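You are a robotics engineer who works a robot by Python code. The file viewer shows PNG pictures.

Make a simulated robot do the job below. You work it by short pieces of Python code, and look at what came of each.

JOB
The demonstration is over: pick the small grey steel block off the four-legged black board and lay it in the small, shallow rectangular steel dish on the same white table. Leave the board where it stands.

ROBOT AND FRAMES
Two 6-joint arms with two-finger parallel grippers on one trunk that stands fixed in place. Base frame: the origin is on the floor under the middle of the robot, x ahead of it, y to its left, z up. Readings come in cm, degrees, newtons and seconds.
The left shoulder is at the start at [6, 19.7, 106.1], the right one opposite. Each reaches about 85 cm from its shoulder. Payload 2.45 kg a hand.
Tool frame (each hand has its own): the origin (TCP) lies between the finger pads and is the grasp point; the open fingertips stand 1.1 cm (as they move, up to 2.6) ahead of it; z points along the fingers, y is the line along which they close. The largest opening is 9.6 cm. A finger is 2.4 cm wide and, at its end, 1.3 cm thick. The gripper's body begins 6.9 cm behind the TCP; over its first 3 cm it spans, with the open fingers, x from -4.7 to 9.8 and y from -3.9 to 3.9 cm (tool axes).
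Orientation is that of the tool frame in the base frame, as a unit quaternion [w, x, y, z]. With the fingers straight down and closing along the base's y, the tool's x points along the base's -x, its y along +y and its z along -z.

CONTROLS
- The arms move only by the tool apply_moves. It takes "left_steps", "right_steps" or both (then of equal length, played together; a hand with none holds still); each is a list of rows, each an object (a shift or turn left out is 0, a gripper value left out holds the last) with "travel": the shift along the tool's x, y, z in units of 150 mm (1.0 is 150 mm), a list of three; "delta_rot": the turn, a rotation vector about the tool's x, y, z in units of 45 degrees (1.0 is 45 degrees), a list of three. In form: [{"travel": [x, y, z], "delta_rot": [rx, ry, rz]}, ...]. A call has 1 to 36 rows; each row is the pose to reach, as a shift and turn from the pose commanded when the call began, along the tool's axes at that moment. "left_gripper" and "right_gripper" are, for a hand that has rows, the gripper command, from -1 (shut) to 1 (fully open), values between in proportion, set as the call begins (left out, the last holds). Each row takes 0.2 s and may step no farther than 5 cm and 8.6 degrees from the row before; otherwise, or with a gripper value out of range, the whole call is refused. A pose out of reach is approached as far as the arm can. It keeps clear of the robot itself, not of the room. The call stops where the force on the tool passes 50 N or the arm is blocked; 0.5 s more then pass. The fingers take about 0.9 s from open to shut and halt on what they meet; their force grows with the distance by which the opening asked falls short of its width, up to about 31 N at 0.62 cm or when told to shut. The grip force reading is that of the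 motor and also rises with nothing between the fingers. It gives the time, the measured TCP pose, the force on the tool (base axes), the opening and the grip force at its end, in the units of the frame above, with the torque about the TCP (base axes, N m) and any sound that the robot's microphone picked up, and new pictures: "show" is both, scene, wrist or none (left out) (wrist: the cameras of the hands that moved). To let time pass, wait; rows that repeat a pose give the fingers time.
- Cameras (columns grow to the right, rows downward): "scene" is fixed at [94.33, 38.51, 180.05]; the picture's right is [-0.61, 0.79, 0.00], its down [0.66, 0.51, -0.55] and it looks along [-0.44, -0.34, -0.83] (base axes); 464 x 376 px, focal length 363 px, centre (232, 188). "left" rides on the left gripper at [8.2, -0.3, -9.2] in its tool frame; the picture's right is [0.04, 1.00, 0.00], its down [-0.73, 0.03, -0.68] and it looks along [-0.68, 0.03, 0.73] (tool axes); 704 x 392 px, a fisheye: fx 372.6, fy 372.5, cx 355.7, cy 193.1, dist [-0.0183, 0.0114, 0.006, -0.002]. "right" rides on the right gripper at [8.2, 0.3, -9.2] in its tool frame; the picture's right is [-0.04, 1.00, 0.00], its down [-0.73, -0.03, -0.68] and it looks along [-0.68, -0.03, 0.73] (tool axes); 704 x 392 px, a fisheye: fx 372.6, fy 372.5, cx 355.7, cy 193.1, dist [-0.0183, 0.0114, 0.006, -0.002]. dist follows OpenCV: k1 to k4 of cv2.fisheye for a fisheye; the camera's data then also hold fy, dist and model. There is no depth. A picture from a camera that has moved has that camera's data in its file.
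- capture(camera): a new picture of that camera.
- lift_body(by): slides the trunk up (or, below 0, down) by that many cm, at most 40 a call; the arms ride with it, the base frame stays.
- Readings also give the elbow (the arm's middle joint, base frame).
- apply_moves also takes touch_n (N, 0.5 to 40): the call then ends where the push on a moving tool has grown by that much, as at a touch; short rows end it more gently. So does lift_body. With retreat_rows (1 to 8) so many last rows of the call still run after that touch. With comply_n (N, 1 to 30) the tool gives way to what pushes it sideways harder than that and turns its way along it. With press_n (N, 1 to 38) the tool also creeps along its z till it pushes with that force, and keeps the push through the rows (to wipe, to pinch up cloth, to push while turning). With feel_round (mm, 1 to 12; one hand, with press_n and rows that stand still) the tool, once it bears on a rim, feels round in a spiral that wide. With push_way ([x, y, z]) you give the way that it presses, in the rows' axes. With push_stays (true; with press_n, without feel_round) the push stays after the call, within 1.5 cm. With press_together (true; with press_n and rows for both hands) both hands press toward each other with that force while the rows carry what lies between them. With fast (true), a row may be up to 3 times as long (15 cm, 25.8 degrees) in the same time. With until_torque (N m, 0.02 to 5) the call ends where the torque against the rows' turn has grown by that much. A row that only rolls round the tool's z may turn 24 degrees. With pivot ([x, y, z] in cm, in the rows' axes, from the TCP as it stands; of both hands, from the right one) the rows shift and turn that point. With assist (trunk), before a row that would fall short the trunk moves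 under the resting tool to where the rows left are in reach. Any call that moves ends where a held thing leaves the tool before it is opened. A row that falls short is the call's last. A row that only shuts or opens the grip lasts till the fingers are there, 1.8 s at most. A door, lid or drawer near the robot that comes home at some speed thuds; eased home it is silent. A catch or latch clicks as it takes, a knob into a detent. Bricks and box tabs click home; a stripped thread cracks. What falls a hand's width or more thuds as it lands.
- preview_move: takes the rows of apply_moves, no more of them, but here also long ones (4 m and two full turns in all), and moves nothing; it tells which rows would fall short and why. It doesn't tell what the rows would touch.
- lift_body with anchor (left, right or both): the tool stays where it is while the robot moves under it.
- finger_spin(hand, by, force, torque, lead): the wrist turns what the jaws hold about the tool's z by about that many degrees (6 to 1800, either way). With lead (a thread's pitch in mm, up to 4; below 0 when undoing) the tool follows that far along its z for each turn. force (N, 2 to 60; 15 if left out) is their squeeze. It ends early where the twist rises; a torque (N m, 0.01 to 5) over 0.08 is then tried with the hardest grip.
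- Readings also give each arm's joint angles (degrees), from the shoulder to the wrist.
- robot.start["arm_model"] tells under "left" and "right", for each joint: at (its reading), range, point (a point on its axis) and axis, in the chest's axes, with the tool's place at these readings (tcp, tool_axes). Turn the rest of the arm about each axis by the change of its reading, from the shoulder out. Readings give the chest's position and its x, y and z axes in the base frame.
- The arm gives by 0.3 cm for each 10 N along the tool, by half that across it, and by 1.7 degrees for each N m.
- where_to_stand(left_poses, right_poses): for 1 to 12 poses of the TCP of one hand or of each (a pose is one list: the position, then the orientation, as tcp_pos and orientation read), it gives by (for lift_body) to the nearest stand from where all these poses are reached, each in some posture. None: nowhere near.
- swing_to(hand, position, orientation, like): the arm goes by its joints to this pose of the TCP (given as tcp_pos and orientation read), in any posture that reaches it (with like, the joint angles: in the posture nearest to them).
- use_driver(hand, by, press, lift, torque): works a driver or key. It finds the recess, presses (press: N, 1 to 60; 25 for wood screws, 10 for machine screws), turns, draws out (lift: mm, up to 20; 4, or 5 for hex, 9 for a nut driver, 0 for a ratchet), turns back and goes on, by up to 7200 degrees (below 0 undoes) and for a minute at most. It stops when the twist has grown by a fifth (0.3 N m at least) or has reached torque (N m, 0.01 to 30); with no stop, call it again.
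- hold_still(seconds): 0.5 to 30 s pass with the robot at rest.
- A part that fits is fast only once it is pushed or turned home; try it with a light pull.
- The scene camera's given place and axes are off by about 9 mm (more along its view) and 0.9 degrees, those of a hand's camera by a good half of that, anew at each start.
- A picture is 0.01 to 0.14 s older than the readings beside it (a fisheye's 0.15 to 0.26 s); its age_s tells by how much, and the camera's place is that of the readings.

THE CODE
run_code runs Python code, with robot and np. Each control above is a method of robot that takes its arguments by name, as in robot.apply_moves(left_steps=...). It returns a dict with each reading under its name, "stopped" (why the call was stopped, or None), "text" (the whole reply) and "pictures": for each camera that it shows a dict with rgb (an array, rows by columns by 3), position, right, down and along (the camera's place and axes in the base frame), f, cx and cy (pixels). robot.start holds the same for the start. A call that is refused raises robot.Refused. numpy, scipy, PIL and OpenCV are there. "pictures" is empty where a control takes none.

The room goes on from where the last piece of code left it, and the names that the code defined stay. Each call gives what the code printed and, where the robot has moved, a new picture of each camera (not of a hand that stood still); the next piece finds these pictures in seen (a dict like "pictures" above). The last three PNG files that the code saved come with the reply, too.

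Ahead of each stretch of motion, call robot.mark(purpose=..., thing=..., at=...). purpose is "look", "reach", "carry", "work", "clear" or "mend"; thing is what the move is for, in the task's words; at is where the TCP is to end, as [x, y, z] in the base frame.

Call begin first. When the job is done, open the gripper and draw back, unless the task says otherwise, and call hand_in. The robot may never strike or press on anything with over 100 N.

Request:
begin()

```text
The code runs in /workdir/runs/start0.
time: 0.0
left_tcp_pos: [40.0, 36.64, 120.76]
left_orientation: [0.0, 0.0, 1.0, -0.001]
left_force: [-0.7, 0.1, -0.2]
left_moment: [0.02, 0.0, 0.02]
left_finger_gap: 9.61
left_finger_force: 0.0
left_joint angles: [5.6, 4.7, 0.0, 77.3, -20.0, 95.5, -8.0]
left_elbow: [12.41, 31.9, 136.79]
right_tcp_pos: [36.51, -34.27, 118.36]
right_orientation: [0.0, 0.001, 1.0, 0.0]
right_force: [-1.0, 1.3, -0.2]
right_moment: [-0.03, 0.01, 0.01]
right_finger_gap: 9.59
right_finger_force: 0.2
right_joint angles: [3.6, -2.5, 0.0, 91.8, -20.0, 89.4, -3.6]
right_elbow: [8.25, -31.46, 137.55]
trunk travel left (down, up): [-53.6, 5.4]
chest position: [0.12, -0.0, 106.0]
chest axes: [[1.0, -0.0004, -0.0004], [0.0004, 1.0, 0.0], [0.0004, 0.0, 1.0]]
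at 0 s; pictures: scene, right, left
```

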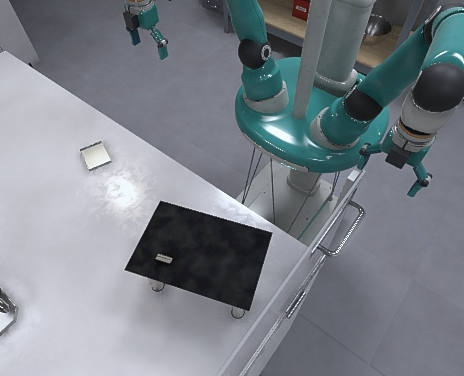

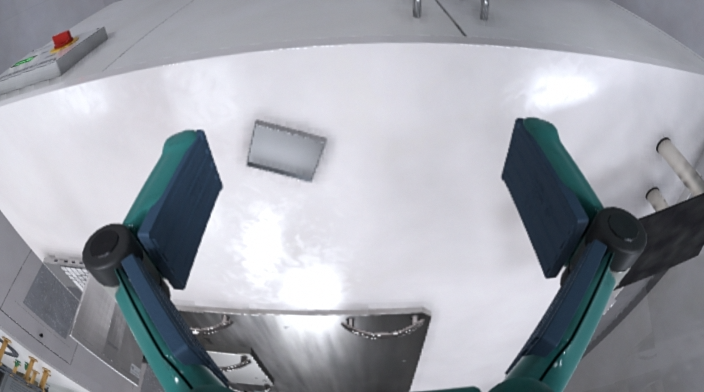

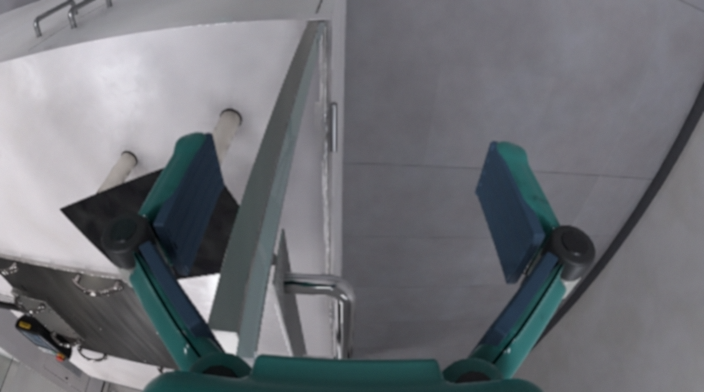

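```python
from PIL import Image
import cv2, json
S=robot.start
print(S.keys())
for k,p in S['pictures'].items():
    print(k,{a:b for a,b in p.items() if a!='rgb'})
def big(p,name,s=3,box=None):
    im=Image.fromarray(np.asarray(p['rgb']).astype(np.uint8))
    if box: im=im.crop(box)
    im=im.resize((int(im.width*s),int(im.height*s)),Image.BICUBIC); im.save(name)
big(S['pictures']['scene'],'scene.png',3)
big(S['pictures']['left'],'left.png',2)
big(S['pictures']['right'],'right.png',2)
print(S['arm_model'])
```

```text
dict_keys(['stopped', 'text', 'time', 'left_tcp_pos', 'left_orientation', 'left_force', 'left_moment', 'left_finger_gap', 'left_finger_force', 'left_joint angles', 'left_elbow', 'right_tcp_pos', 'right_orientation', 'right_force', 'right_moment', 'right_finger_gap', 'right_finger_force', 'right_joint angles', 'right_elbow', 'trunk travel left (down, up)', 'chest position', 'chest axes', 'pictures', 'arm_model'])
scene {'position': array([ 94.33,  38.51, 180.05]), 'right': array([-0.6129,  0.7902,  0.    ]), 'down': array([ 0.6575,  0.5099, -0.5547]), 'along': array([-0.4384, -0.34  , -0.832 ]), 'f': 363.2, 'cx': 232.0, 'cy': 188.0, 'age_s': 0.033}
right {'position': array([ 28.38, -34.08, 127.66]), 'right': array([ 0.0406,  0.9992, -0.0011]), 'down': array([ 0.734 , -0.0291,  0.6785]), 'along': array([ 0.6779, -0.0284, -0.7346]), 'f': 372.6, 'cx': 355.7, 'cy': 193.1, 'fy': 372.5, 'dist': array([-0.0183,  0.0114,  0.006 , -0.002 ]), 'model': 'fisheye', 'age_s': 0.183}
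left {'position': array([ 31.65,  36.49, 129.98]), 'right': array([-3.880e-02,  9.992e-01, -3.000e-04]), 'down': array([0.7341, 0.0286, 0.6784]), 'along': array([ 0.6779,  0.0261, -0.7347]), 'f': 372.6, 'cx': 355.7, 'cy': 193.1, 'fy': 372.5, 'dist': array([-0.0183,  0.0114,  0.006 , -0.002 ]), 'model': 'fisheye', 'age_s': 0.183}
{'left': {'at': [5.6, 4.73, 0.0, 77.28, -19.99, 95.55, -8.01], 'range': [[-129.0, 129.0], [-84.0, 118.0], [0.0, 0.0], [2.0, 147.0], [-164.0, 164.0], [-115.0, 115.0], [-172.0, 172.0]], 'point': [[5.97, 14.3, -14.7], [5.96, 19.72, 0.15], [6.78, 23.23, 9.53], [12.22, 31.64, 31.01], [20.72, 34.06, 35.22], [39.83, 36.75, 37.12], [39.84, 36.74, 30.12]], 'axis': [[-0.0004, 0.3429, 0.9394], [-0.0975, 0.9349, -0.3413], [0.0, 0.0, 0.0], [-0.0975, 0.9349, -0.3413], [-0.9855, -0.1385, -0.0977], [-0.139, 0.9903, -0.0011], [-0.0012, 0.001, 1.0]], 'slides': [False, False, False, False, False, False, False], 'tcp': [39.86, 36.73, 14.95], 'tool_axes': [[-1.0, 0.0003, -0.0012], [0.0003, 1.0, -0.001], [0.0012, -0.001, -1.0]]}, 'right': {'at': [3.61, -2.46, 0.0, 91.82, -20.01, 89.36, -3.6], 'range': [[-129.0, 129.0], [-84.0, 118.0], [0.0, 0.0], [2.0, 147.0], [-164.0, 164.0], [-115.0, 115.0], [-172.0, 172.0]], 'point': [[5.97, -14.3, -14.7], [5.96, -19.72, 0.15], [5.53, -23.14, 9.59], [8.05, -31.37, 31.67], [17.12, -33.16, 34.91], [36.47, -34.38, 34.7], [36.48, -34.38, 27.7]], 'axis': [[0.0004, 0.3429, -0.9394], [0.0629, 0.9375, 0.3423], [0.0, 0.0, 0.0], [0.0629, 0.9375, 0.3423], [0.998, -0.063, -0.0107], [0.063, 0.998, 0.0001], [0.0005, 0.0001, -1.0]], 'slides': [False, False, False, False, False, False, False], 'tcp': [36.48, -34.38, 12.54], 'tool_axes': [[-1.0, 0.0002, -0.0005], [0.0002, 1.0, 0.0001], [0.0005, 0.0001, -1.0]]}}
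at 0 s; pictures: scene.png, left.png, right.png
```

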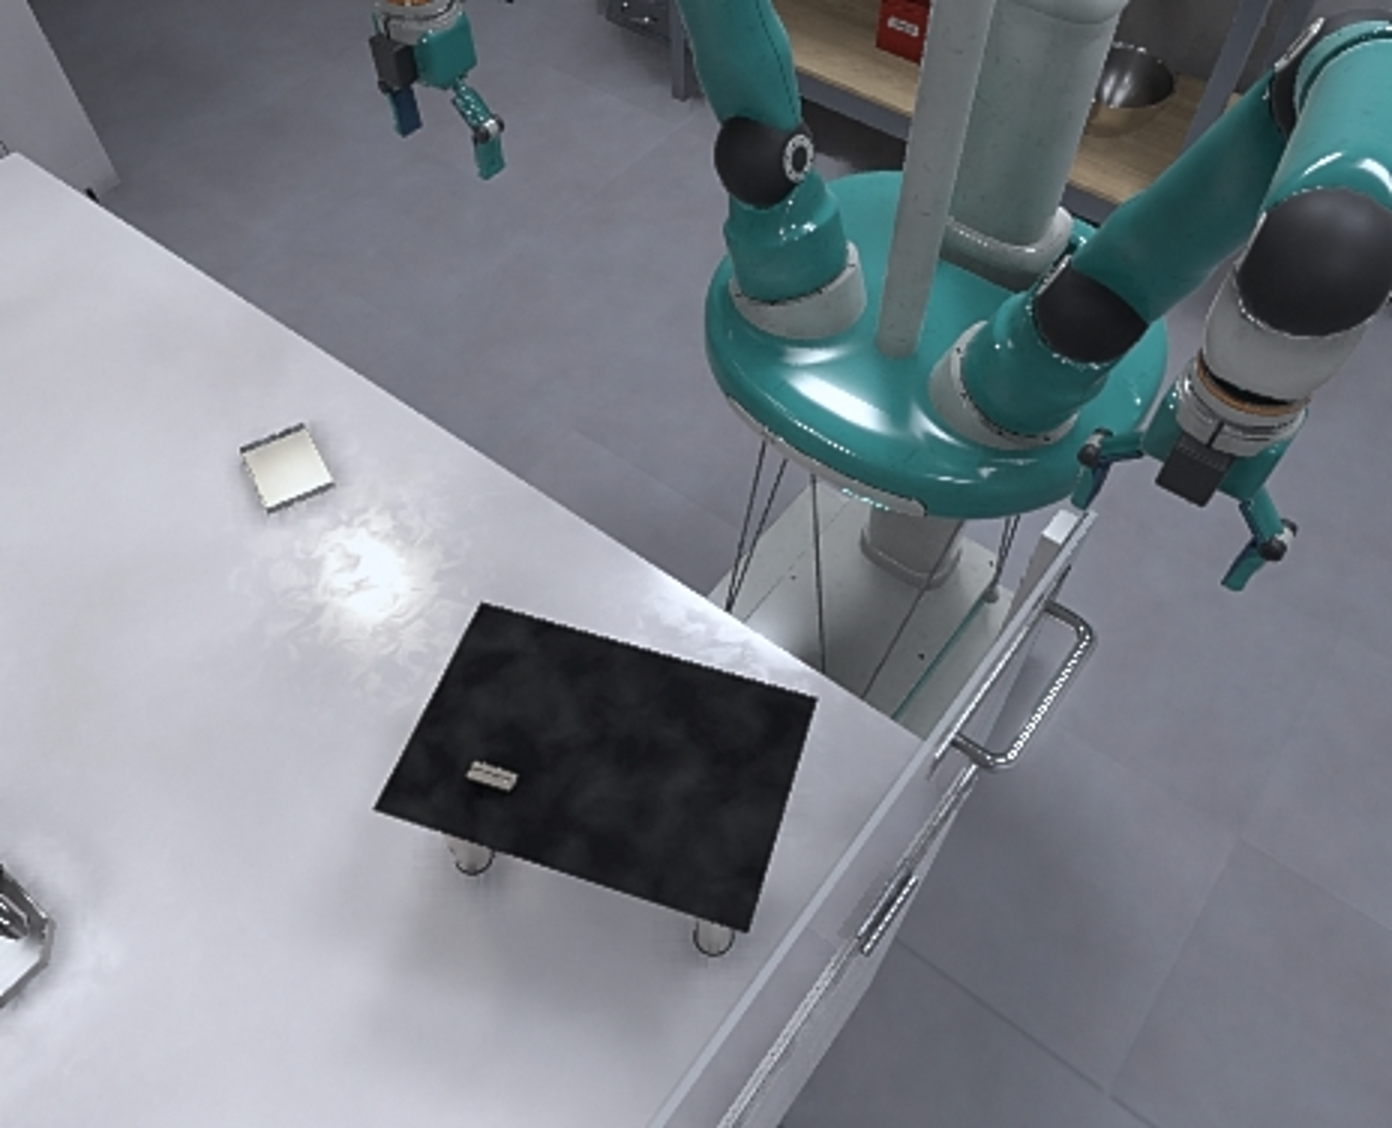

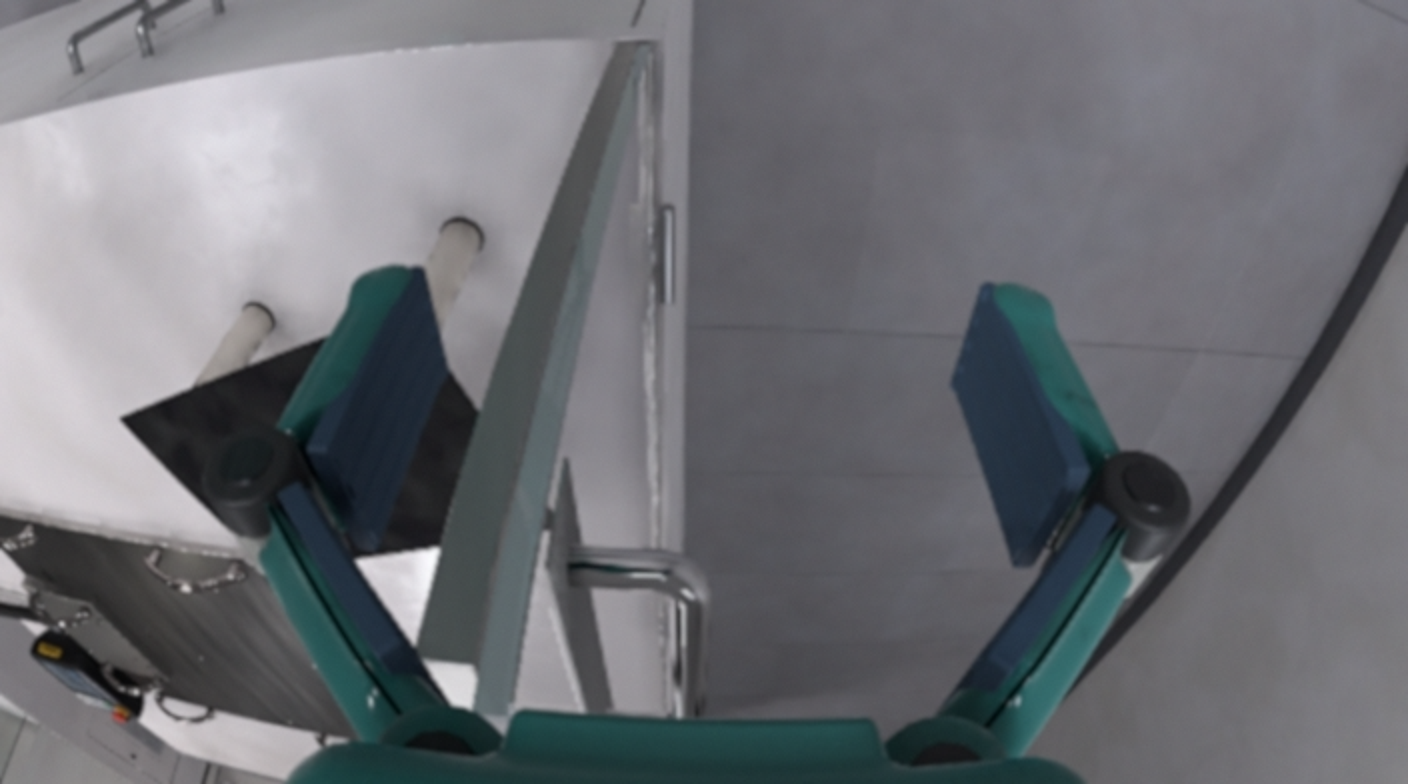

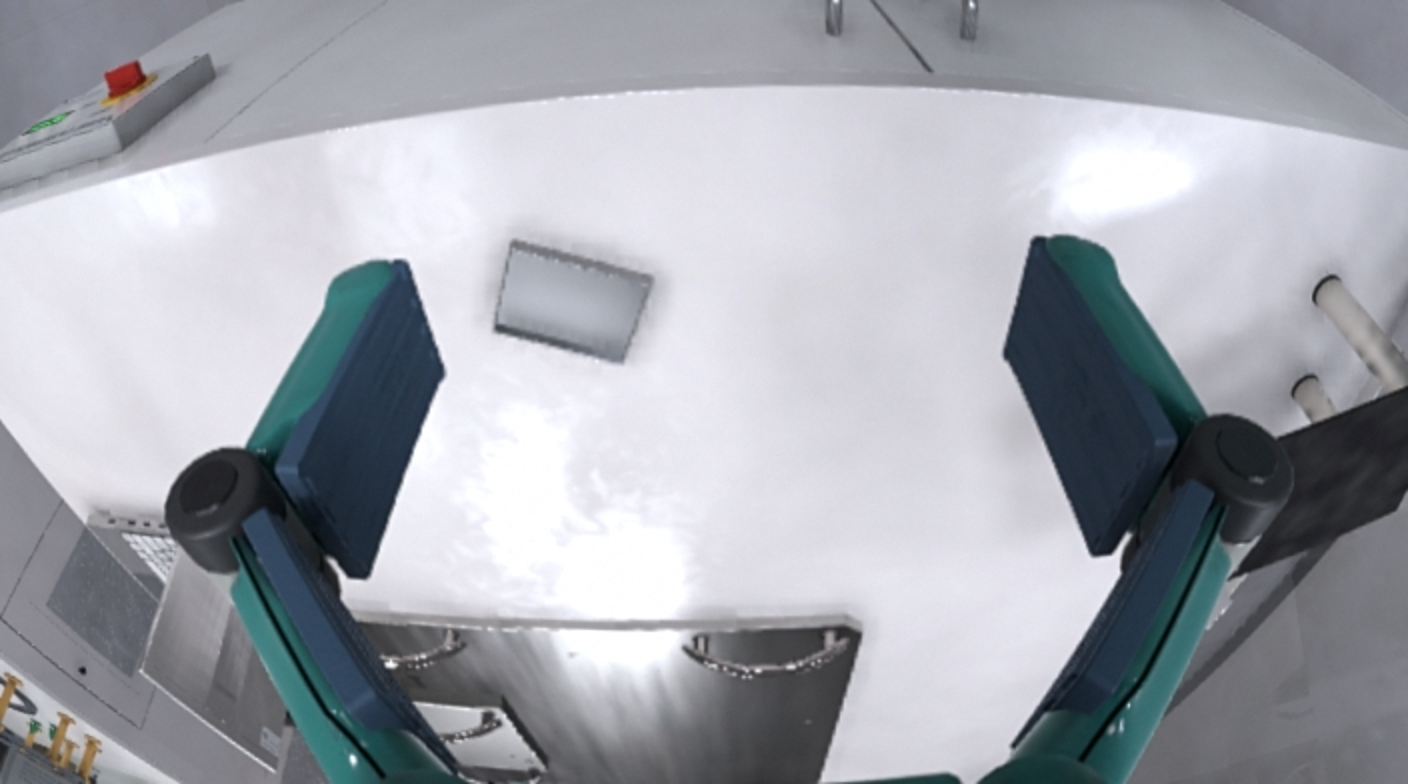

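```python
def ray(p,u,v):
    if p.get('model')=='fisheye':
        K=np.array([[p['f'],0,p['cx']],[0,p['fy'],p['cy']],[0,0,1]])
        xd=(u-p['cx'])/p['f']; yd=(v-p['cy'])/p['fy']; td=np.hypot(xd,yd); k=p['dist']
        t=td
        for i in range(20):
            t=td/(1+k[0]*t**2+k[1]*t**4+k[2]*t**6+k[3]*t**8)
        s=np.sin(t)/max(td,1e-9)
        d=np.array([xd*s,yd*s,np.cos(t)])
    else:
        d=np.array([(u-p['cx'])/p['f'],(v-p['cy'])/p['f'],1.])
    w=d[0]*np.array(p['right'])+d[1]*np.array(p['down'])+d[2]*np.array(p['along'])
    return np.array(p['position'],float), w/np.linalg.norm(w)
def proj(p,X):
    d=np.array(X,float)-p['position']; x,y,z=d@p['right'],d@p['down'],d@p['along']
    if p.get('model')=='fisheye':
        r=np.hypot(x,y); t=np.arctan2(r,z); k=p['dist']; td=t*(1+k[0]*t**2+k[1]*t**4+k[2]*t**6+k[3]*t**8)
        return np.array([p['cx']+p['f']*td*x/max(r,1e-9),p['cy']+p['fy']*td*y/max(r,1e-9)])
    return np.array([p['cx']+p['f']*x/z,p['cy']+p['f']*y/z])
def tri(*rs):
    A=np.zeros((3,3));b=np.zeros(3)
    for o,d in rs:
        M=np.eye(3)-np.outer(d,d);A+=M;b+=M@o
    X=np.linalg.solve(A,b)
    return X.round(2),[round(float(np.linalg.norm(np.cross(X-o,d))),2) for o,d in rs]
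def onz(p,u,v,z):
    o,d=ray(p,u,v); return o+d*(z-o[2])/d[2]
P=S['pictures']; sc,L,R=P['scene'],P['left'],P['right']
big(sc,'a.png',8,(100,180,290,330))
big(sc,'b.png',12,(65,125,130,185))
big(sc,'c.png',5,(240,130,464,376))
s=lambda u,v:ray(sc,u/3,v/3); l=lambda u,v:ray(L,u/2,v/2); r=lambda u,v:ray(R,u/2,v/2)
print('dish')
for a,b in [((303,423),(512,241)),((334,485),(654,277)),((268,513),(623,363)),((239,447),(494,331))]:
    print(tri(s(*a),r(*b)))
print('board')
print(tri(s(482,602),l(122,418)))
print(tri(s(375,808),r(1228,578)))
print(tri(s(748,932),r(1398,509)))
print('panel')
print(tri(s(1043,533),l(420,659)), tri(s(1060,510),l(420,659)), tri(s(1083,520),l(476,665)))
```

```text
dish
(array([ 55.43, -49.92,  82.42]), [0.26, 0.26])
(array([ 59.37, -39.91,  82.42]), [0.39, 0.39])
(array([ 66.82, -42.74,  82.95]), [0.02, 0.02])
(array([ 62.77, -52.53,  83.26]), [0.04, 0.04])
board
(array([65.79, -7.67, 98.52]), [0.44, 0.44])
(array([ 81.61,   5.26, 101.94]), [5.41, 5.41])
(array([73.82, 29.05, 99.59]), [1.37, 1.37])
panel
(array([ 47.93,  30.63, 122.36]), [0.63, 0.63]) (array([ 46.35,  30.99, 123.14]), [0.37, 0.37]) (array([ 46.21,  32.45, 123.19]), [0.46, 0.46])
at 0 s; pictures: a.png, b.png, c.png
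```

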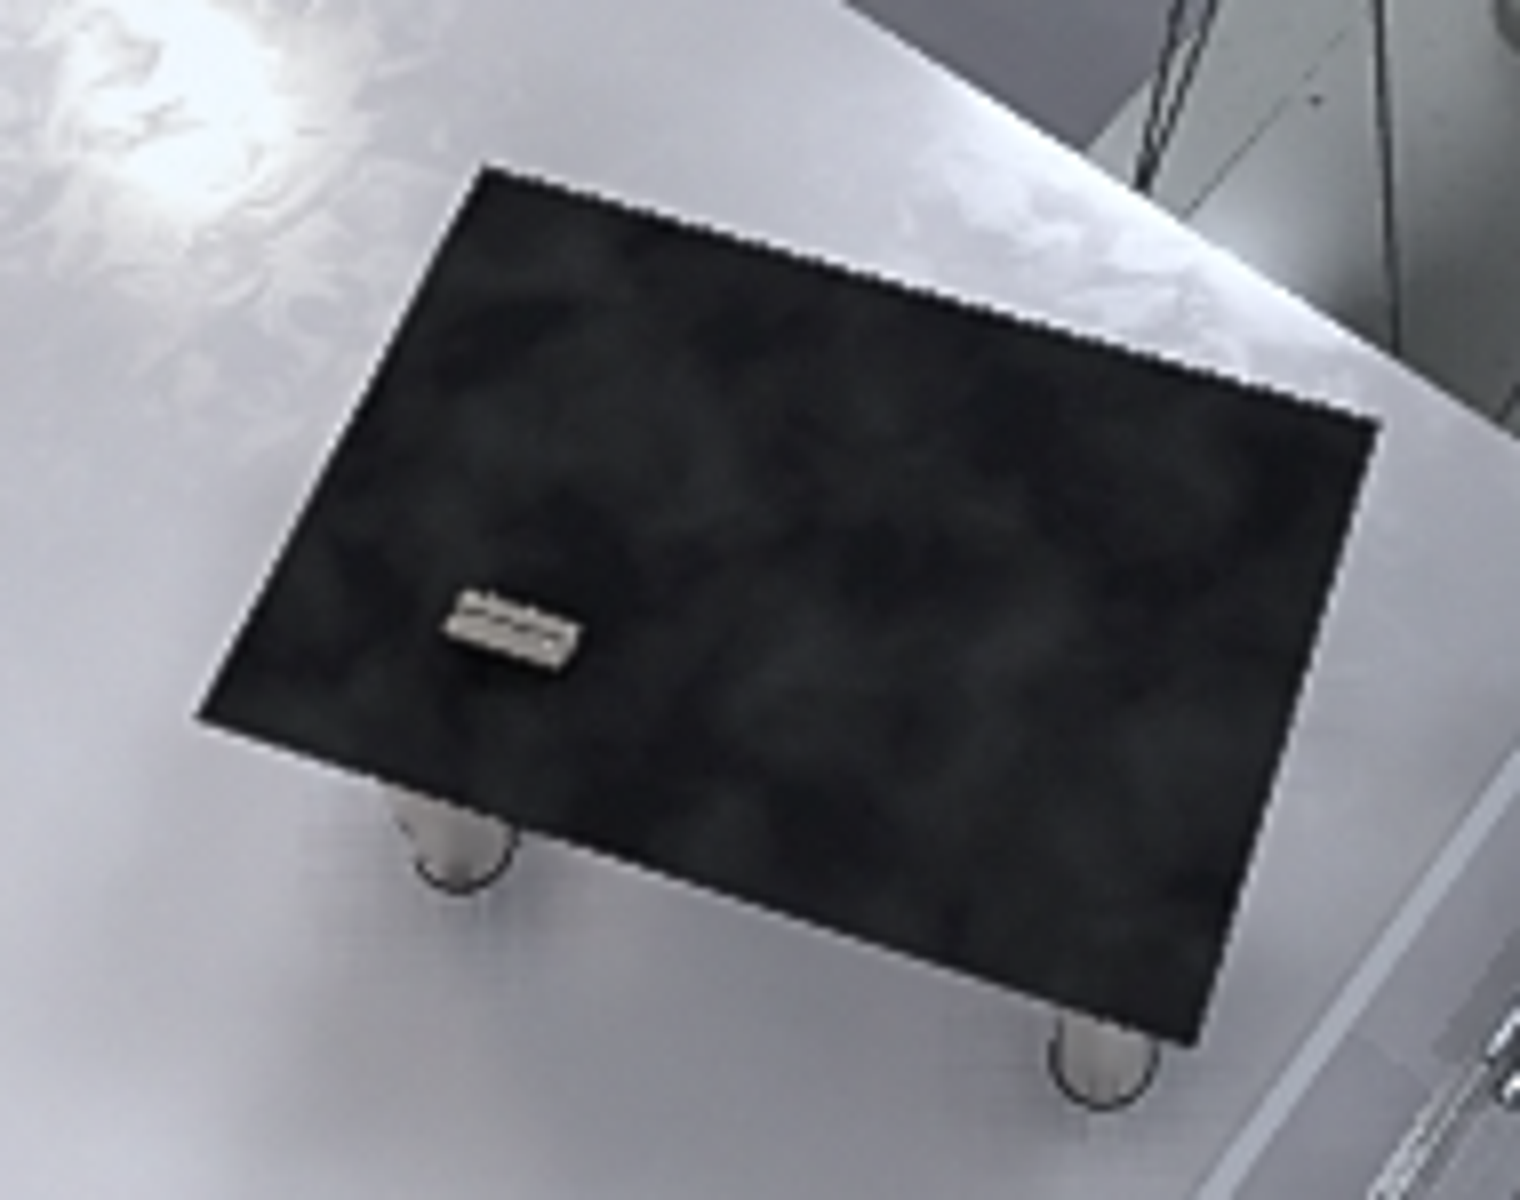

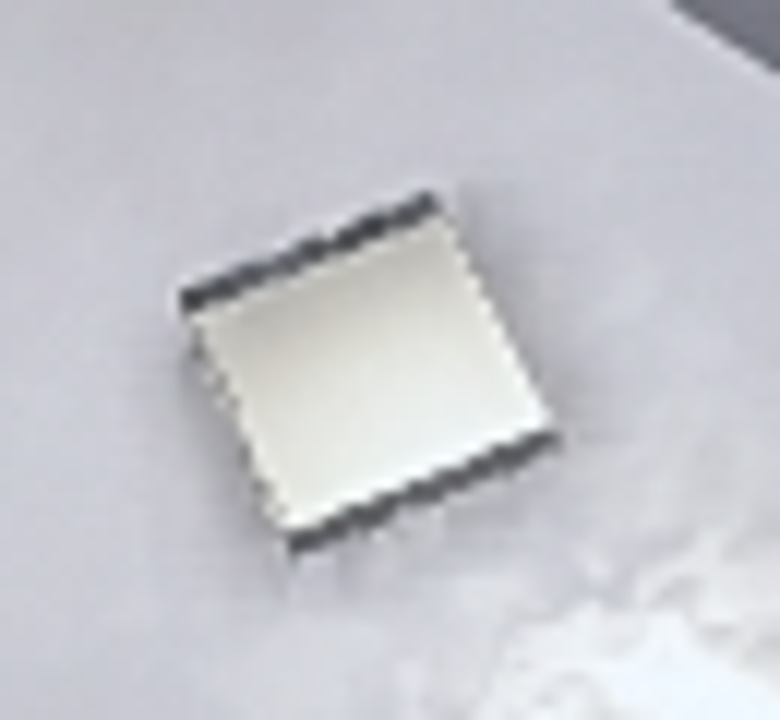

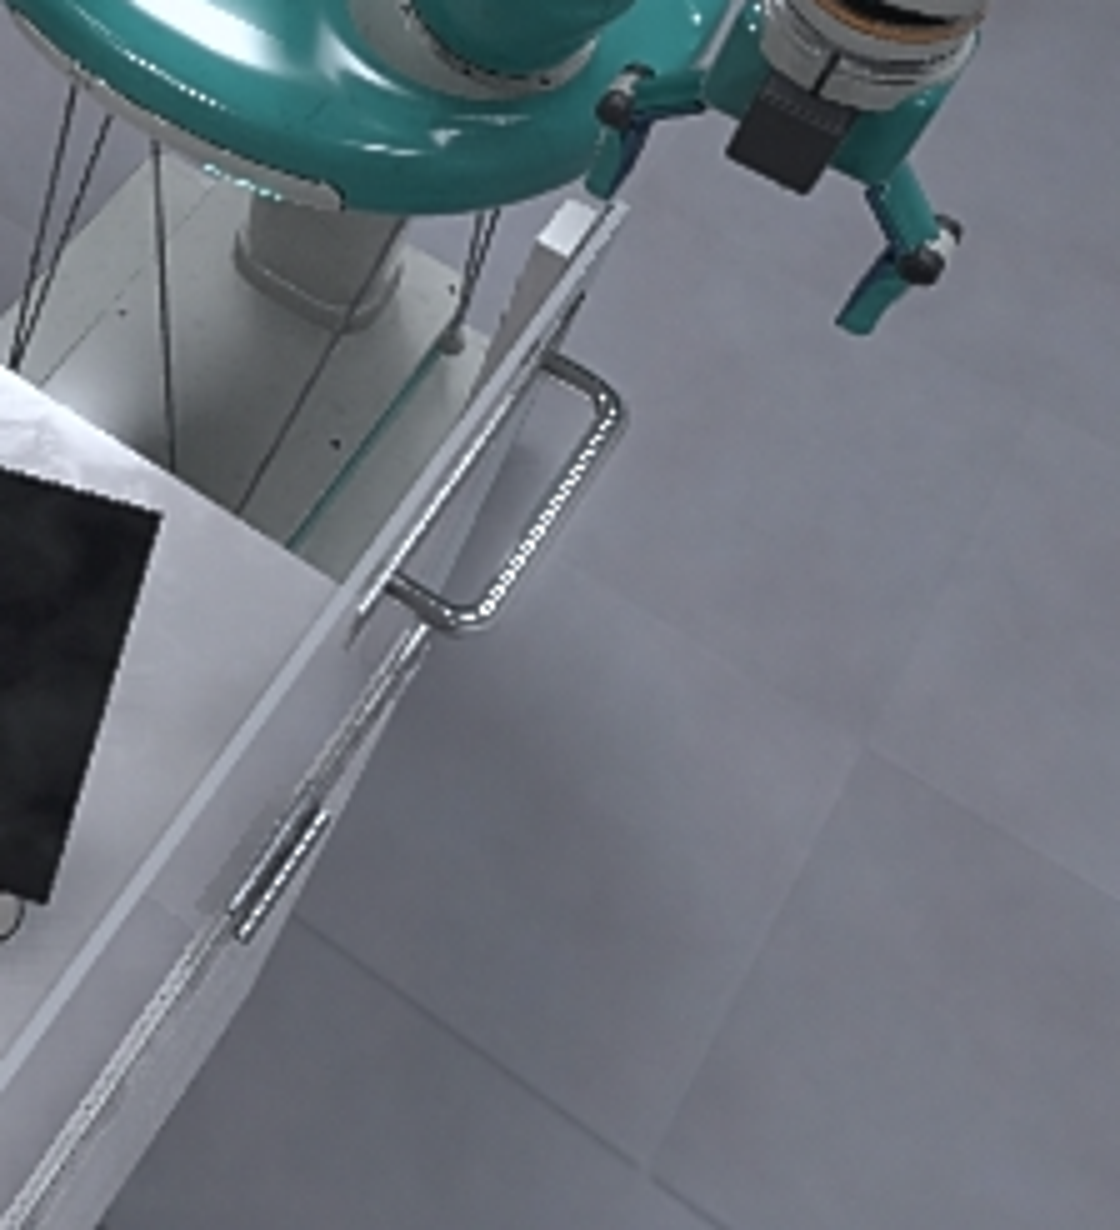

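```python
cs=[(100+484/8,180+165/8),(100+1382/8,180+424/8),(100+1196/8,180+1048/8),(100+194/8,180+716/8)]
for z in (97,98.5,100):
    C=np.array([onz(sc,*c,z) for c in cs]); print(z,C.round(1).tolist(),[np.linalg.norm(C[i]-C[(i+1)%4]).round(1) for i in range(4)])
    print('  L',[ (2*proj(L,c)).round() for c in C],' R',[(2*proj(R,c)).round() for c in C])
    B=np.array([onz(sc,100+u/8,180+v/8,z+0.7) for u,v in [(463,590),(584,625),(562,672),(442,632)]]); print('  block',B.round(1).tolist(),(2*proj(L,B.mean(0))).round(),(2*proj(R,B.mean(0))).round())
big(R,'a.png',8,(570,120,704,330))
big(L,'b.png',6,(40,90,260,300))
big(sc,'c.png',30,(148,246,180,272))
```

```text
97 [[65.6, -8.1, 97.0], [55.1, 21.2, 97.0], [74.4, 28.0, 97.0], [84.9, -1.4, 97.0]] [np.float64(31.1), np.float64(20.5), np.float64(31.2), np.float64(20.4)]
  L [array([131., 402.]), array([425., 287.]), array([572., 506.]), array([279., 555.])]  R [array([1103.,  468.]), array([1427.,  350.]), array([1366.,  500.]), array([1093.,  601.])]
  block [[77.2, 2.4, 97.7], [75.7, 6.1, 97.7], [77.3, 6.6, 97.7], [78.5, 2.8, 97.7]] [299. 516.] [1181.  553.]
98.5 [[66.1, -7.3, 98.5], [55.8, 21.5, 98.5], [74.7, 28.2, 98.5], [85.0, -0.7, 98.5]] [np.float64(30.5), np.float64(20.1), np.float64(30.7), np.float64(20.1)]
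  L [array([132., 420.]), array([425., 313.]), array([572., 526.]), array([281., 570.])]  R [array([1117.,  488.]), array([1435.,  370.]), array([1372.,  514.]), array([1103.,  615.])]
  block [[77.5, 3.0, 99.2], [76.1, 6.7, 99.2], [77.6, 7.2, 99.2], [78.8, 3.5, 99.2]] [301. 533.] [1191.  568.]
100 [[66.6, -6.4, 100.0], [56.5, 21.8, 100.0], [75.1, 28.4, 100.0], [85.2, 0.0, 100.0]] [np.float64(30.0), np.float64(19.7), np.float64(30.1), np.float64(19.7)]
  L [array([134., 440.]), array([425., 340.]), array([573., 546.]), array([283., 586.])]  R [array([1132.,  508.]), array([1443.,  389.]), array([1378.,  528.]), array([1114.,  629.])]
  block [[77.8, 3.7, 100.7], [76.4, 7.3, 100.7], [77.9, 7.7, 100.7], [79.1, 4.1, 100.7]] [303. 551.] [1201.  583.]
at 0 s; pictures: a.png, b.png, c.png
```

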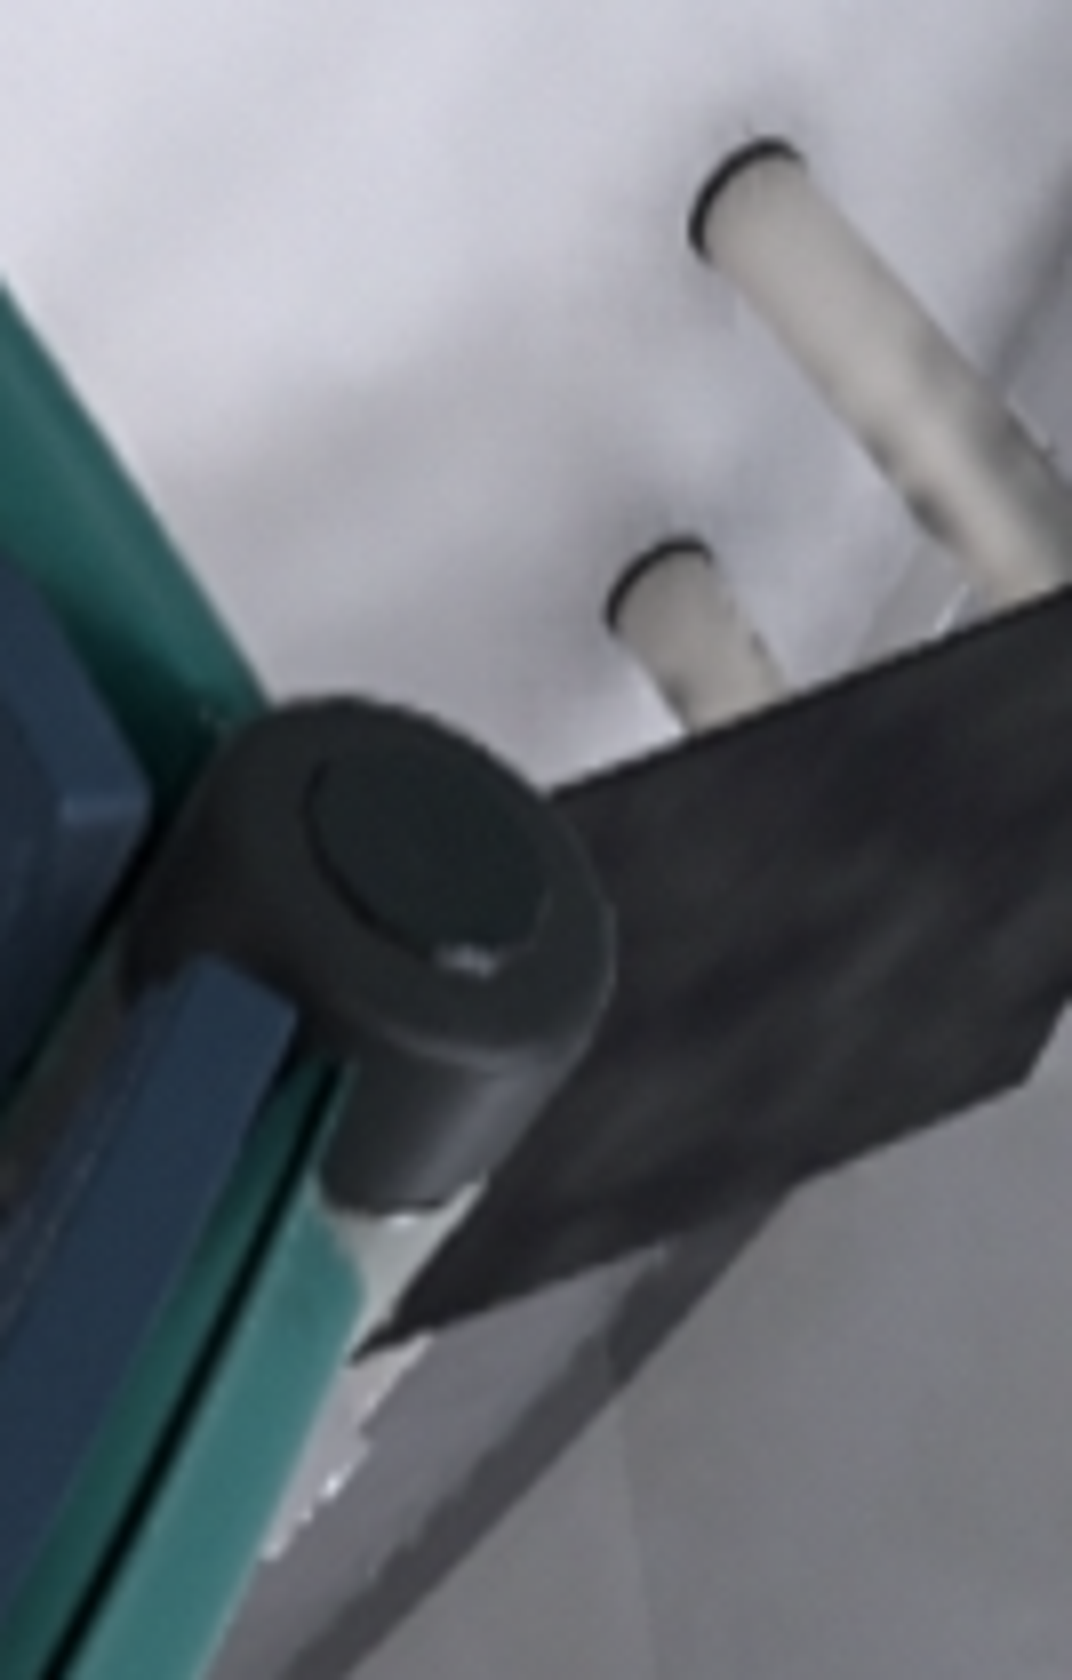

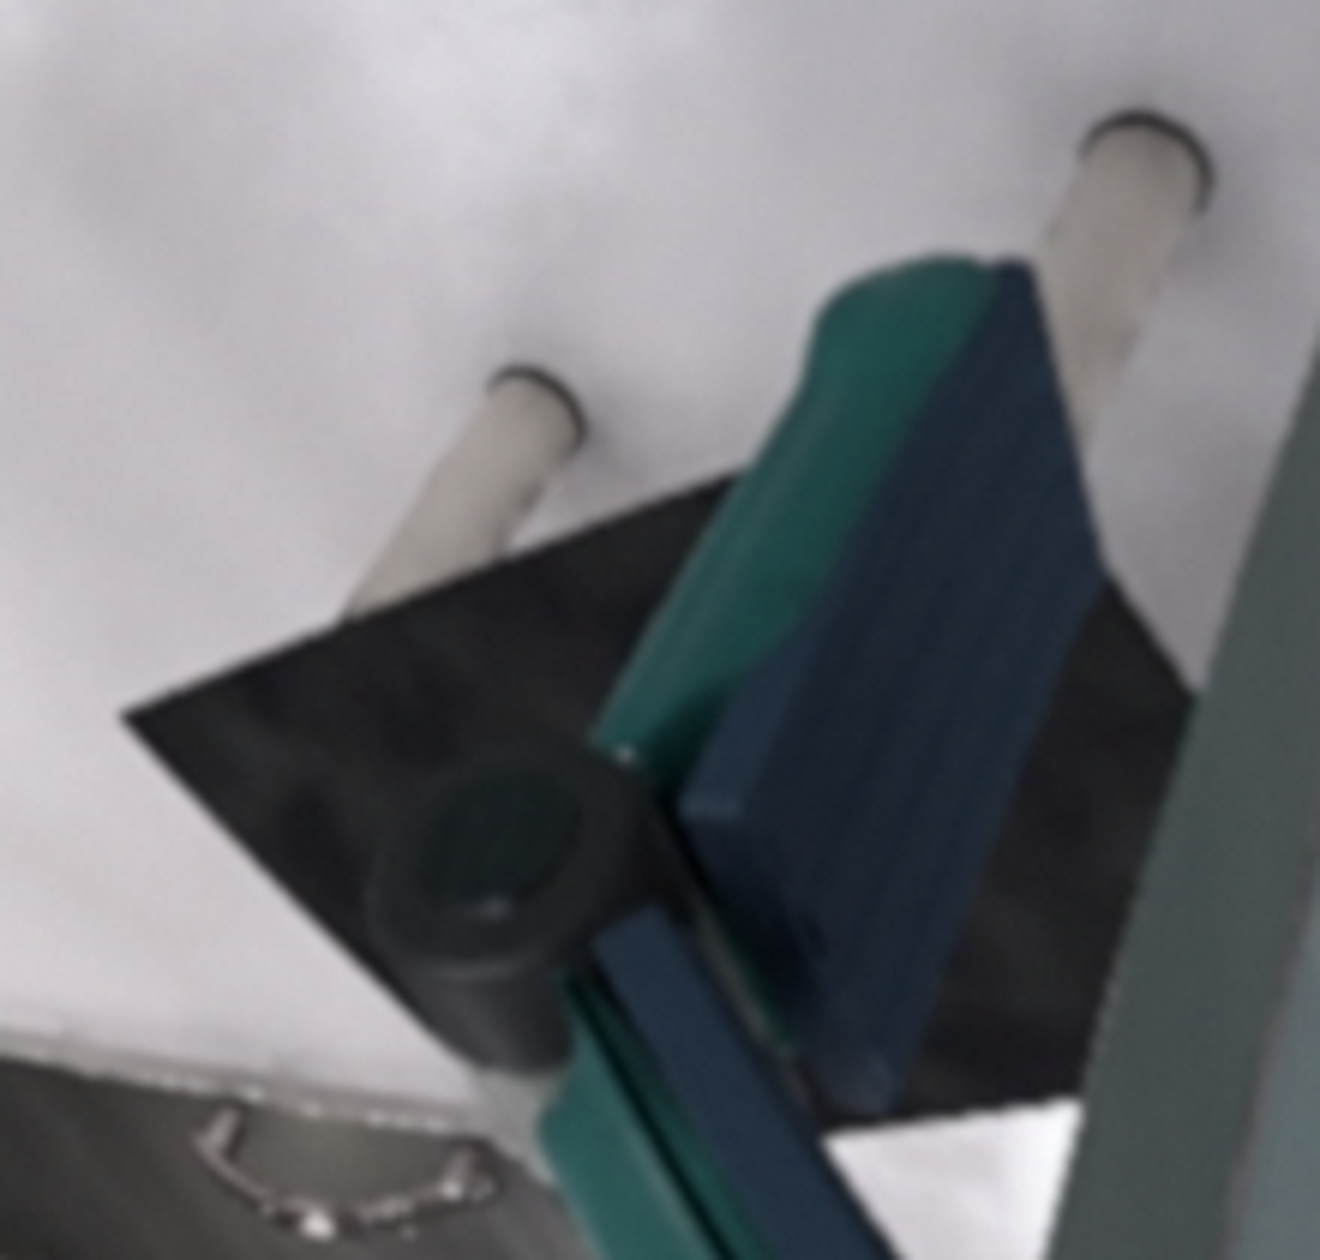

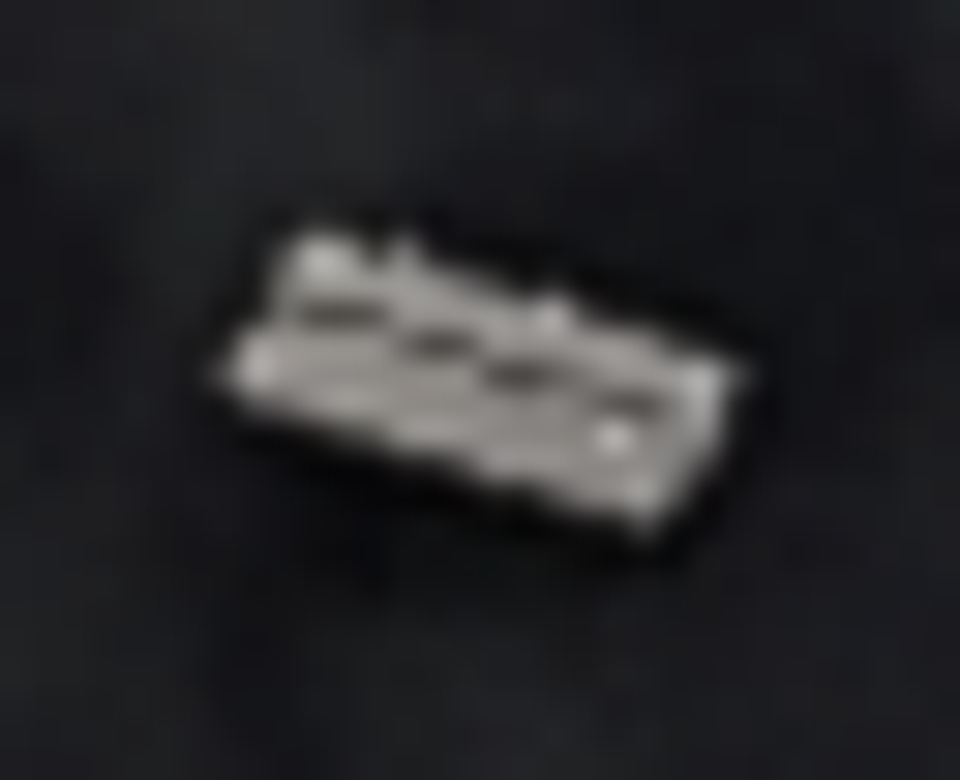

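```python
from scipy.spatial.transform import Rotation as Ro, Slerp
def q2R(q): return Ro.from_quat([q[1],q[2],q[3],q[0]])
def R2q(Rr): x,y,z,w=Rr.as_quat(); return [w,x,y,z]
def ori(yaw,tilt): return Ro.from_euler('z',yaw,degrees=True)*Ro.from_euler('y',180-tilt,degrees=True)
print(ori(19.5,40).as_matrix().round(2))
st=S
def cur(): return np.array(st['right_tcp_pos'],float), q2R(st['right_orientation'])
def rows_from(poses,base=None):
    p0,R0=base or cur()
    return [{'travel':(R0.inv().apply(np.array(p)-p0)/15).tolist(),'delta_rot':((R0.inv()*Rr).as_rotvec(degrees=True)/45).tolist()} for p,Rr in poses]
for t in (30,35,38,40,43,46,50):
    Rr=ori(19.5,t); tip=np.array([77.5,5.2,99.2]); p=tip-Rr.apply([1.2,0,2.4])
    print(t,p.round(1),robot.preview_move(right_steps=rows_from([((62,-0.3,112),ori(19.5,30)),(p+[-2,-0.7,5],Rr),(p,Rr)]))['text'])
    print('   ',robot.where_to_stand(right_poses=[list(p)+R2q(Rr)])['text'])
```

```text
[[-0.72 -0.33  0.61]
 [-0.26  0.94  0.21]
 [-0.64  0.   -0.77]]
30 [ 77.3   5.1 101.9] right hand would fall short: row 2, 3 (row 2: the arm is stretched; short by 3.9 cm and 0.0 degrees; no clear posture reaches the last pose from here; it does with the tool turned by [10.0, -28.0, 0.0] degrees about the base axes; with assist the robot looks for a place from which the rows are in reach)
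    by: None
35 [ 77.1   5.1 101.9] right hand would fall short: row 2, 3 (row 2: the arm is stretched; short by 1.4 cm and 0.0 degrees; no clear posture reaches the last pose from here; it does with the tool turned by [10.0, -28.0, 0.0] degrees about the base axes; with assist the robot looks for a place from which the rows are in reach)
    by: None
38 [ 77.    5.  101.8] right hand would fall short: row 3 (row 3: the arm is stretched; short by 1.8 cm and 0.0 degrees; the last pose is in reach with the trunk moved by 5.0 cm; with assist the robot looks for a place from which the rows are in reach)
    by: None
40 [ 76.9   5.  101.8] every row is in reach
    by: None
43 [ 76.8   4.9 101.8] every row is in reach
    by: None
46 [ 76.7   4.9 101.7] every row is in reach
    by: None
50 [ 76.5   4.8 101.7] every row is in reach
    by: 0.0
at 0 s; pictures: scene
```

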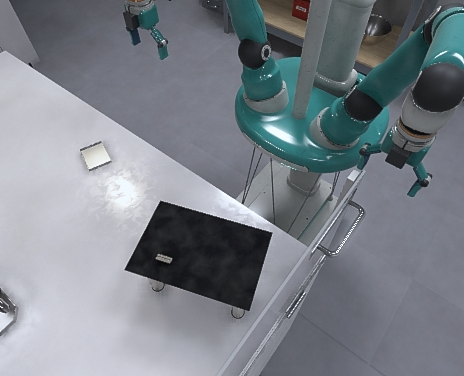

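```python
from scipy.optimize import least_squares
AM=S['arm_model']['right']; chest=np.array(S['chest position'])
def fk(q,ch=None):
    ch=chest if ch is None else ch
    pts=np.array(AM['point']+[AM['tcp']],float); ax=np.array(AM['axis'],float); T=np.array(AM['tool_axes'],float).T
    for i in range(7):
        if i==2: continue
        Rr=Ro.from_rotvec(ax[i]/np.linalg.norm(ax[i])*np.radians(q[i]-AM['at'][i]))
        pts[i+1:]=pts[i]+Rr.apply(pts[i+1:]-pts[i]); 
        if i<6: ax[i+1:]=Rr.apply(ax[i+1:])
        T=Rr.as_matrix()@T
    return pts+ch,Ro.from_matrix(T)
def ik(p,Rr,q0,ch=None):
    def f(q):
        pts,T=fk(q,ch); return np.r_[pts[-1]-p,(T.inv()*Rr).as_rotvec()*20,q[2]]
    o=least_squares(f,q0); return o.x.round(1),round(o.cost,3)
q0=np.array(S['right_joint angles'])
for t in (40,42,44,46,50):
    Rr=ori(19.5,t); p=np.array([77.5,5.2,99.2])-Rr.apply([1.2,0,2.4])
    q,c=ik(p,Rr,q0); print(t,q,c,fk(q)[0][[3,5]].round(1).tolist(),'body low',(p+Rr.apply([9.8,0,-6.9])).round(1),'cam',(p+Rr.apply([8.2,0,-9.2])).round(1))
Rr=ori(-21.5,42); p=np.array([61,-46.3,82.4])-Rr.apply([1.2,0,2.4]); q,c=ik(p,Rr,q0); print(q,c,fk(q)[0].round(1))
print(robot.preview_move(right_steps=rows_from([(p+[0,0,10],Rr),(p,Rr)]))['text'])
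for u,v in [(12,153),(500,465),(925,740)]: print(onz(sc,u/3,v/3,82).round(1))
print(onz(sc,52/3,925/3,83).round(1), onz(R,430,310,83).round(1))
big(sc,'a.png',8,(345,70,464,210)); big(sc,'b.png',12,(110,0,190,70))
```

```text
40 [-21.9  73.9  -0.   25.  -22.   49.1   5.3] 0.0 [[36.8, -10.1, 115.9], [63.5, 0.3, 118.8]] body low [ 65.7   1.  100.8] cam [ 65.4   0.9 103.6]
42 [-21.8  69.7   0.   34.7 -24.4  41.9   8.5] 0.0 [[36.4, -11.2, 118.1], [62.8, 0.0, 118.3]] body low [ 65.6   1.  100.4] cam [ 65.3   0.9 103.1]
44 [-21.6  67.1   0.   41.2 -26.9  36.4  11.4] 0.0 [[36.0, -11.9, 119.4], [62.2, -0.3, 117.7]] body low [65.6  1.  99.9] cam [ 65.2   0.8 102.7]
46 [-21.5  65.2  -0.   46.3 -29.8  31.6  14.6] 0.0 [[35.7, -12.5, 120.3], [61.6, -0.4, 117.1]] body low [65.6  1.  99.5] cam [ 65.1   0.8 102.2]
50 [-21.2  62.4  -0.   54.5 -38.   23.2  23. ] 0.0 [[35.3, -13.3, 121.7], [60.5, -0.8, 115.9]] body low [65.6  1.  98.6] cam [ 64.9   0.7 101.3]
[ 27.7  41.7  -0.   99.1  33.2 -14.9 -49.9] 0.0 [[  6.1 -14.3  91.3]
 [  6.1 -19.7 106.2]
 [ 12.  -25.2 112.1]
 [ 28.1 -38.4 123.5]
 [ 35.7 -40.4 117.6]
 [ 46.5 -40.6 101.5]
 [ 50.9 -42.4  96.3]
 [ 60.4 -46.1  85. ]]
every row is in reach
[  46.8 -123.4   82. ]
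[ 45.7 -27.8  82. ]
[45.3 28.8 82. ]
[107.9 -22.5  83. ] [109.5 -19.1  83. ]
at 0 s; pictures: scene, a.png, b.png
```

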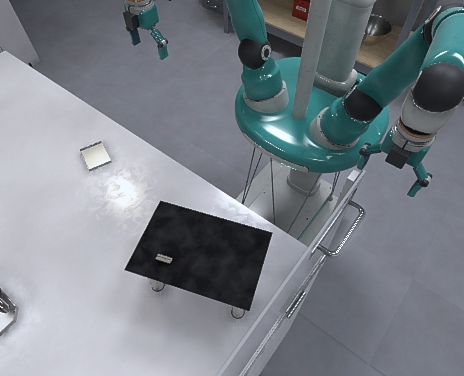

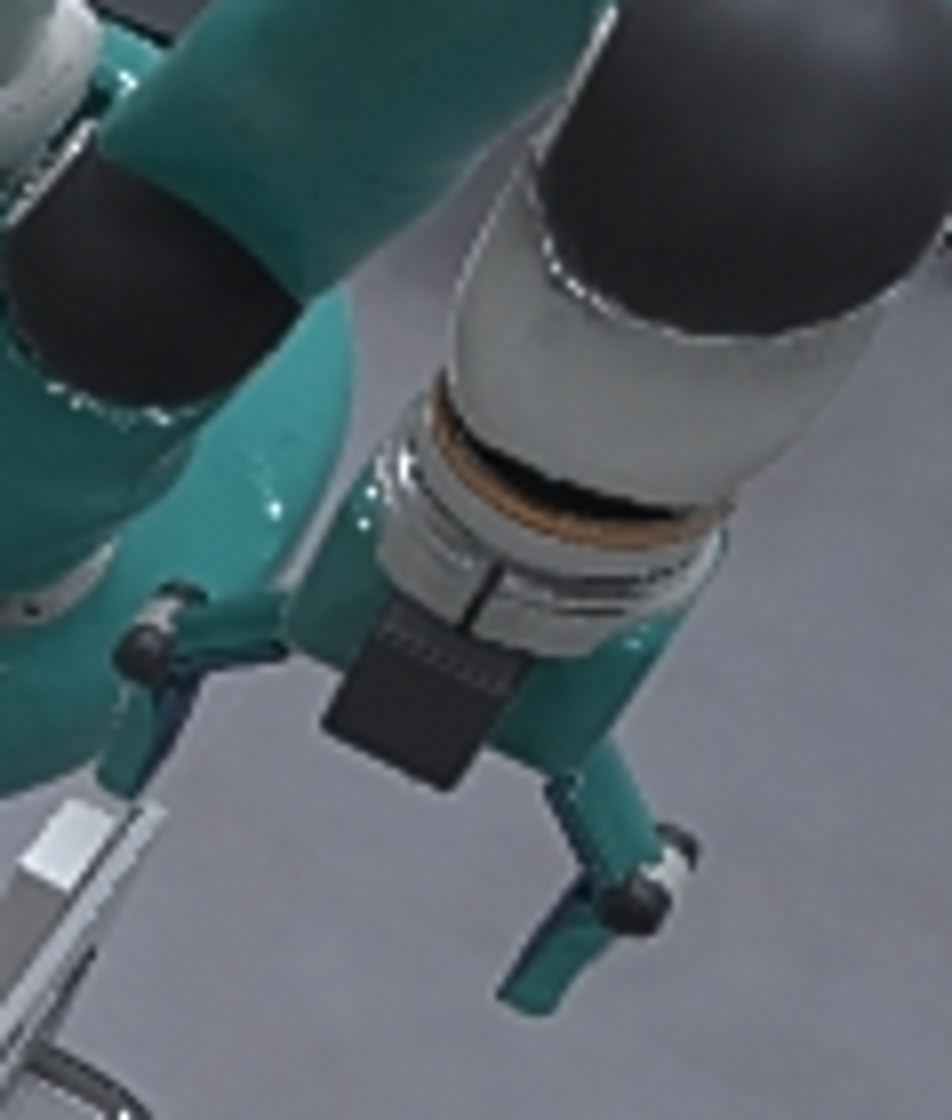

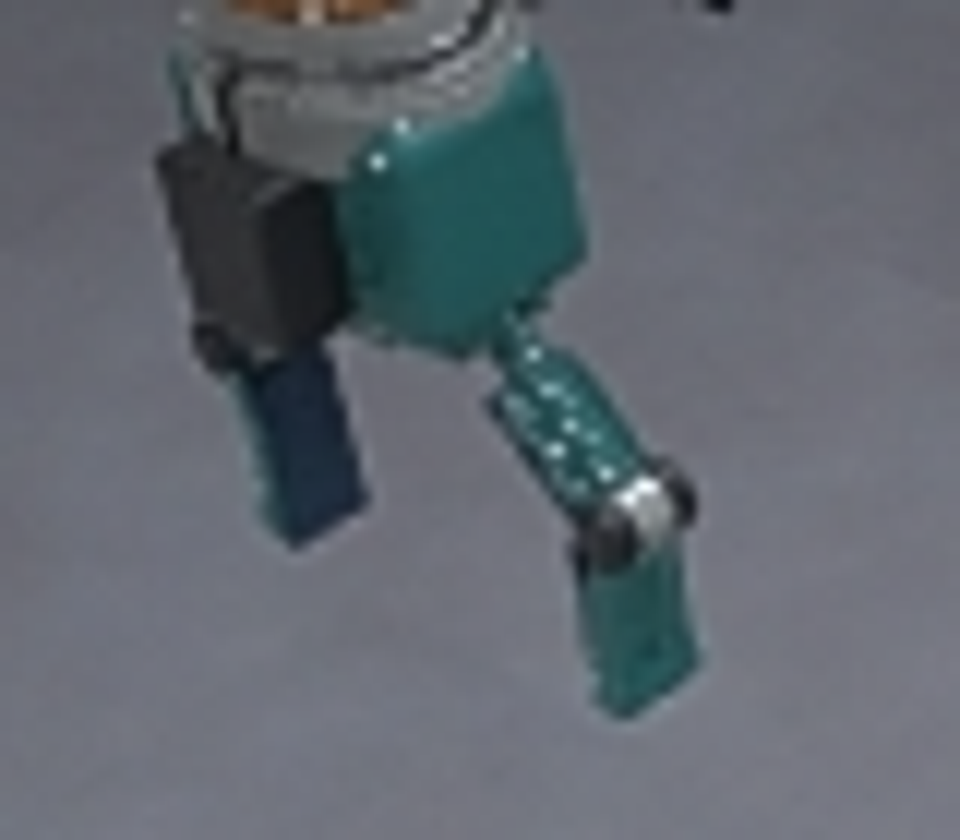

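```python
def line(p1,R1,n,base=None):
    p0,R0=base or cur(); sl=Slerp([0,1],Ro.concatenate([R0,R1])); out=[]
    for i in range(1,n+1):
        u=i/n; e=3*u*u-2*u**3
        out.append((p0+(np.array(p1)-p0)*e,sl(min(e,1.0))))
    return out
cmd=cur()
def go(poses,**kw):
    global st,cmd
    st=robot.apply_moves(right_steps=rows_from(poses,cmd),**kw)
    cmd=(np.array(poses[-1][0],float),poses[-1][1]) if not st['stopped'] else cur()
    print(st['text']); return st
tgt=[66,1.1,111]
poses=line(tgt,ori(19.5,27),16)
print(robot.preview_move(right_steps=rows_from(poses))['text'])
robot.mark(purpose='reach',thing='small grey steel block',at=tgt)
go(poses,right_gripper=0.25)
V1=robot.capture(camera='right')['pictures']['right']; S1=robot.capture(camera='scene')['pictures']['scene']; st1=st
big(V1,'a.png',2); big(S1,'b.png',3)
```

```text
every row is in reach
time: 4.3
left_tcp_pos: [40.04, 36.82, 120.85]
left_orientation: [0.0, 0.0, 1.0, -0.001]
left_force: [0.2, 0.3, -0.3]
left_moment: [0.0, 0.01, -0.01]
left_finger_gap: 9.61
left_finger_force: 0.0
left_joint angles: [5.6, 4.8, 0.0, 77.2, -20.0, 95.6, -8.0]
left_elbow: [12.41, 31.9, 136.79]
right_tcp_pos: [66.03, 1.0, 111.04]
right_orientation: [0.231, -0.165, 0.958, 0.039]
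right_force: [-0.2, 0.0, -0.2]
right_moment: [0.01, 0.01, -0.01]
right_finger_gap: 6.0
right_finger_force: 0.2
right_joint angles: [-26.3, 48.6, 0.0, 52.8, -22.6, 61.2, 10.1]
right_elbow: [30.86, -15.37, 128.56]
right joints allow a turn about the tool's z of: [160.0, -180.0]
trunk travel left (down, up): [-53.6, 5.4]
chest position: [0.14, 0.01, 106.0]
chest axes: [[1.0, -0.0003, -0.0006], [0.0003, 1.0, -0.0001], [0.0006, 0.0001, 1.0]]
at 4 s; pictures: scene, right, a.png, b.png
```

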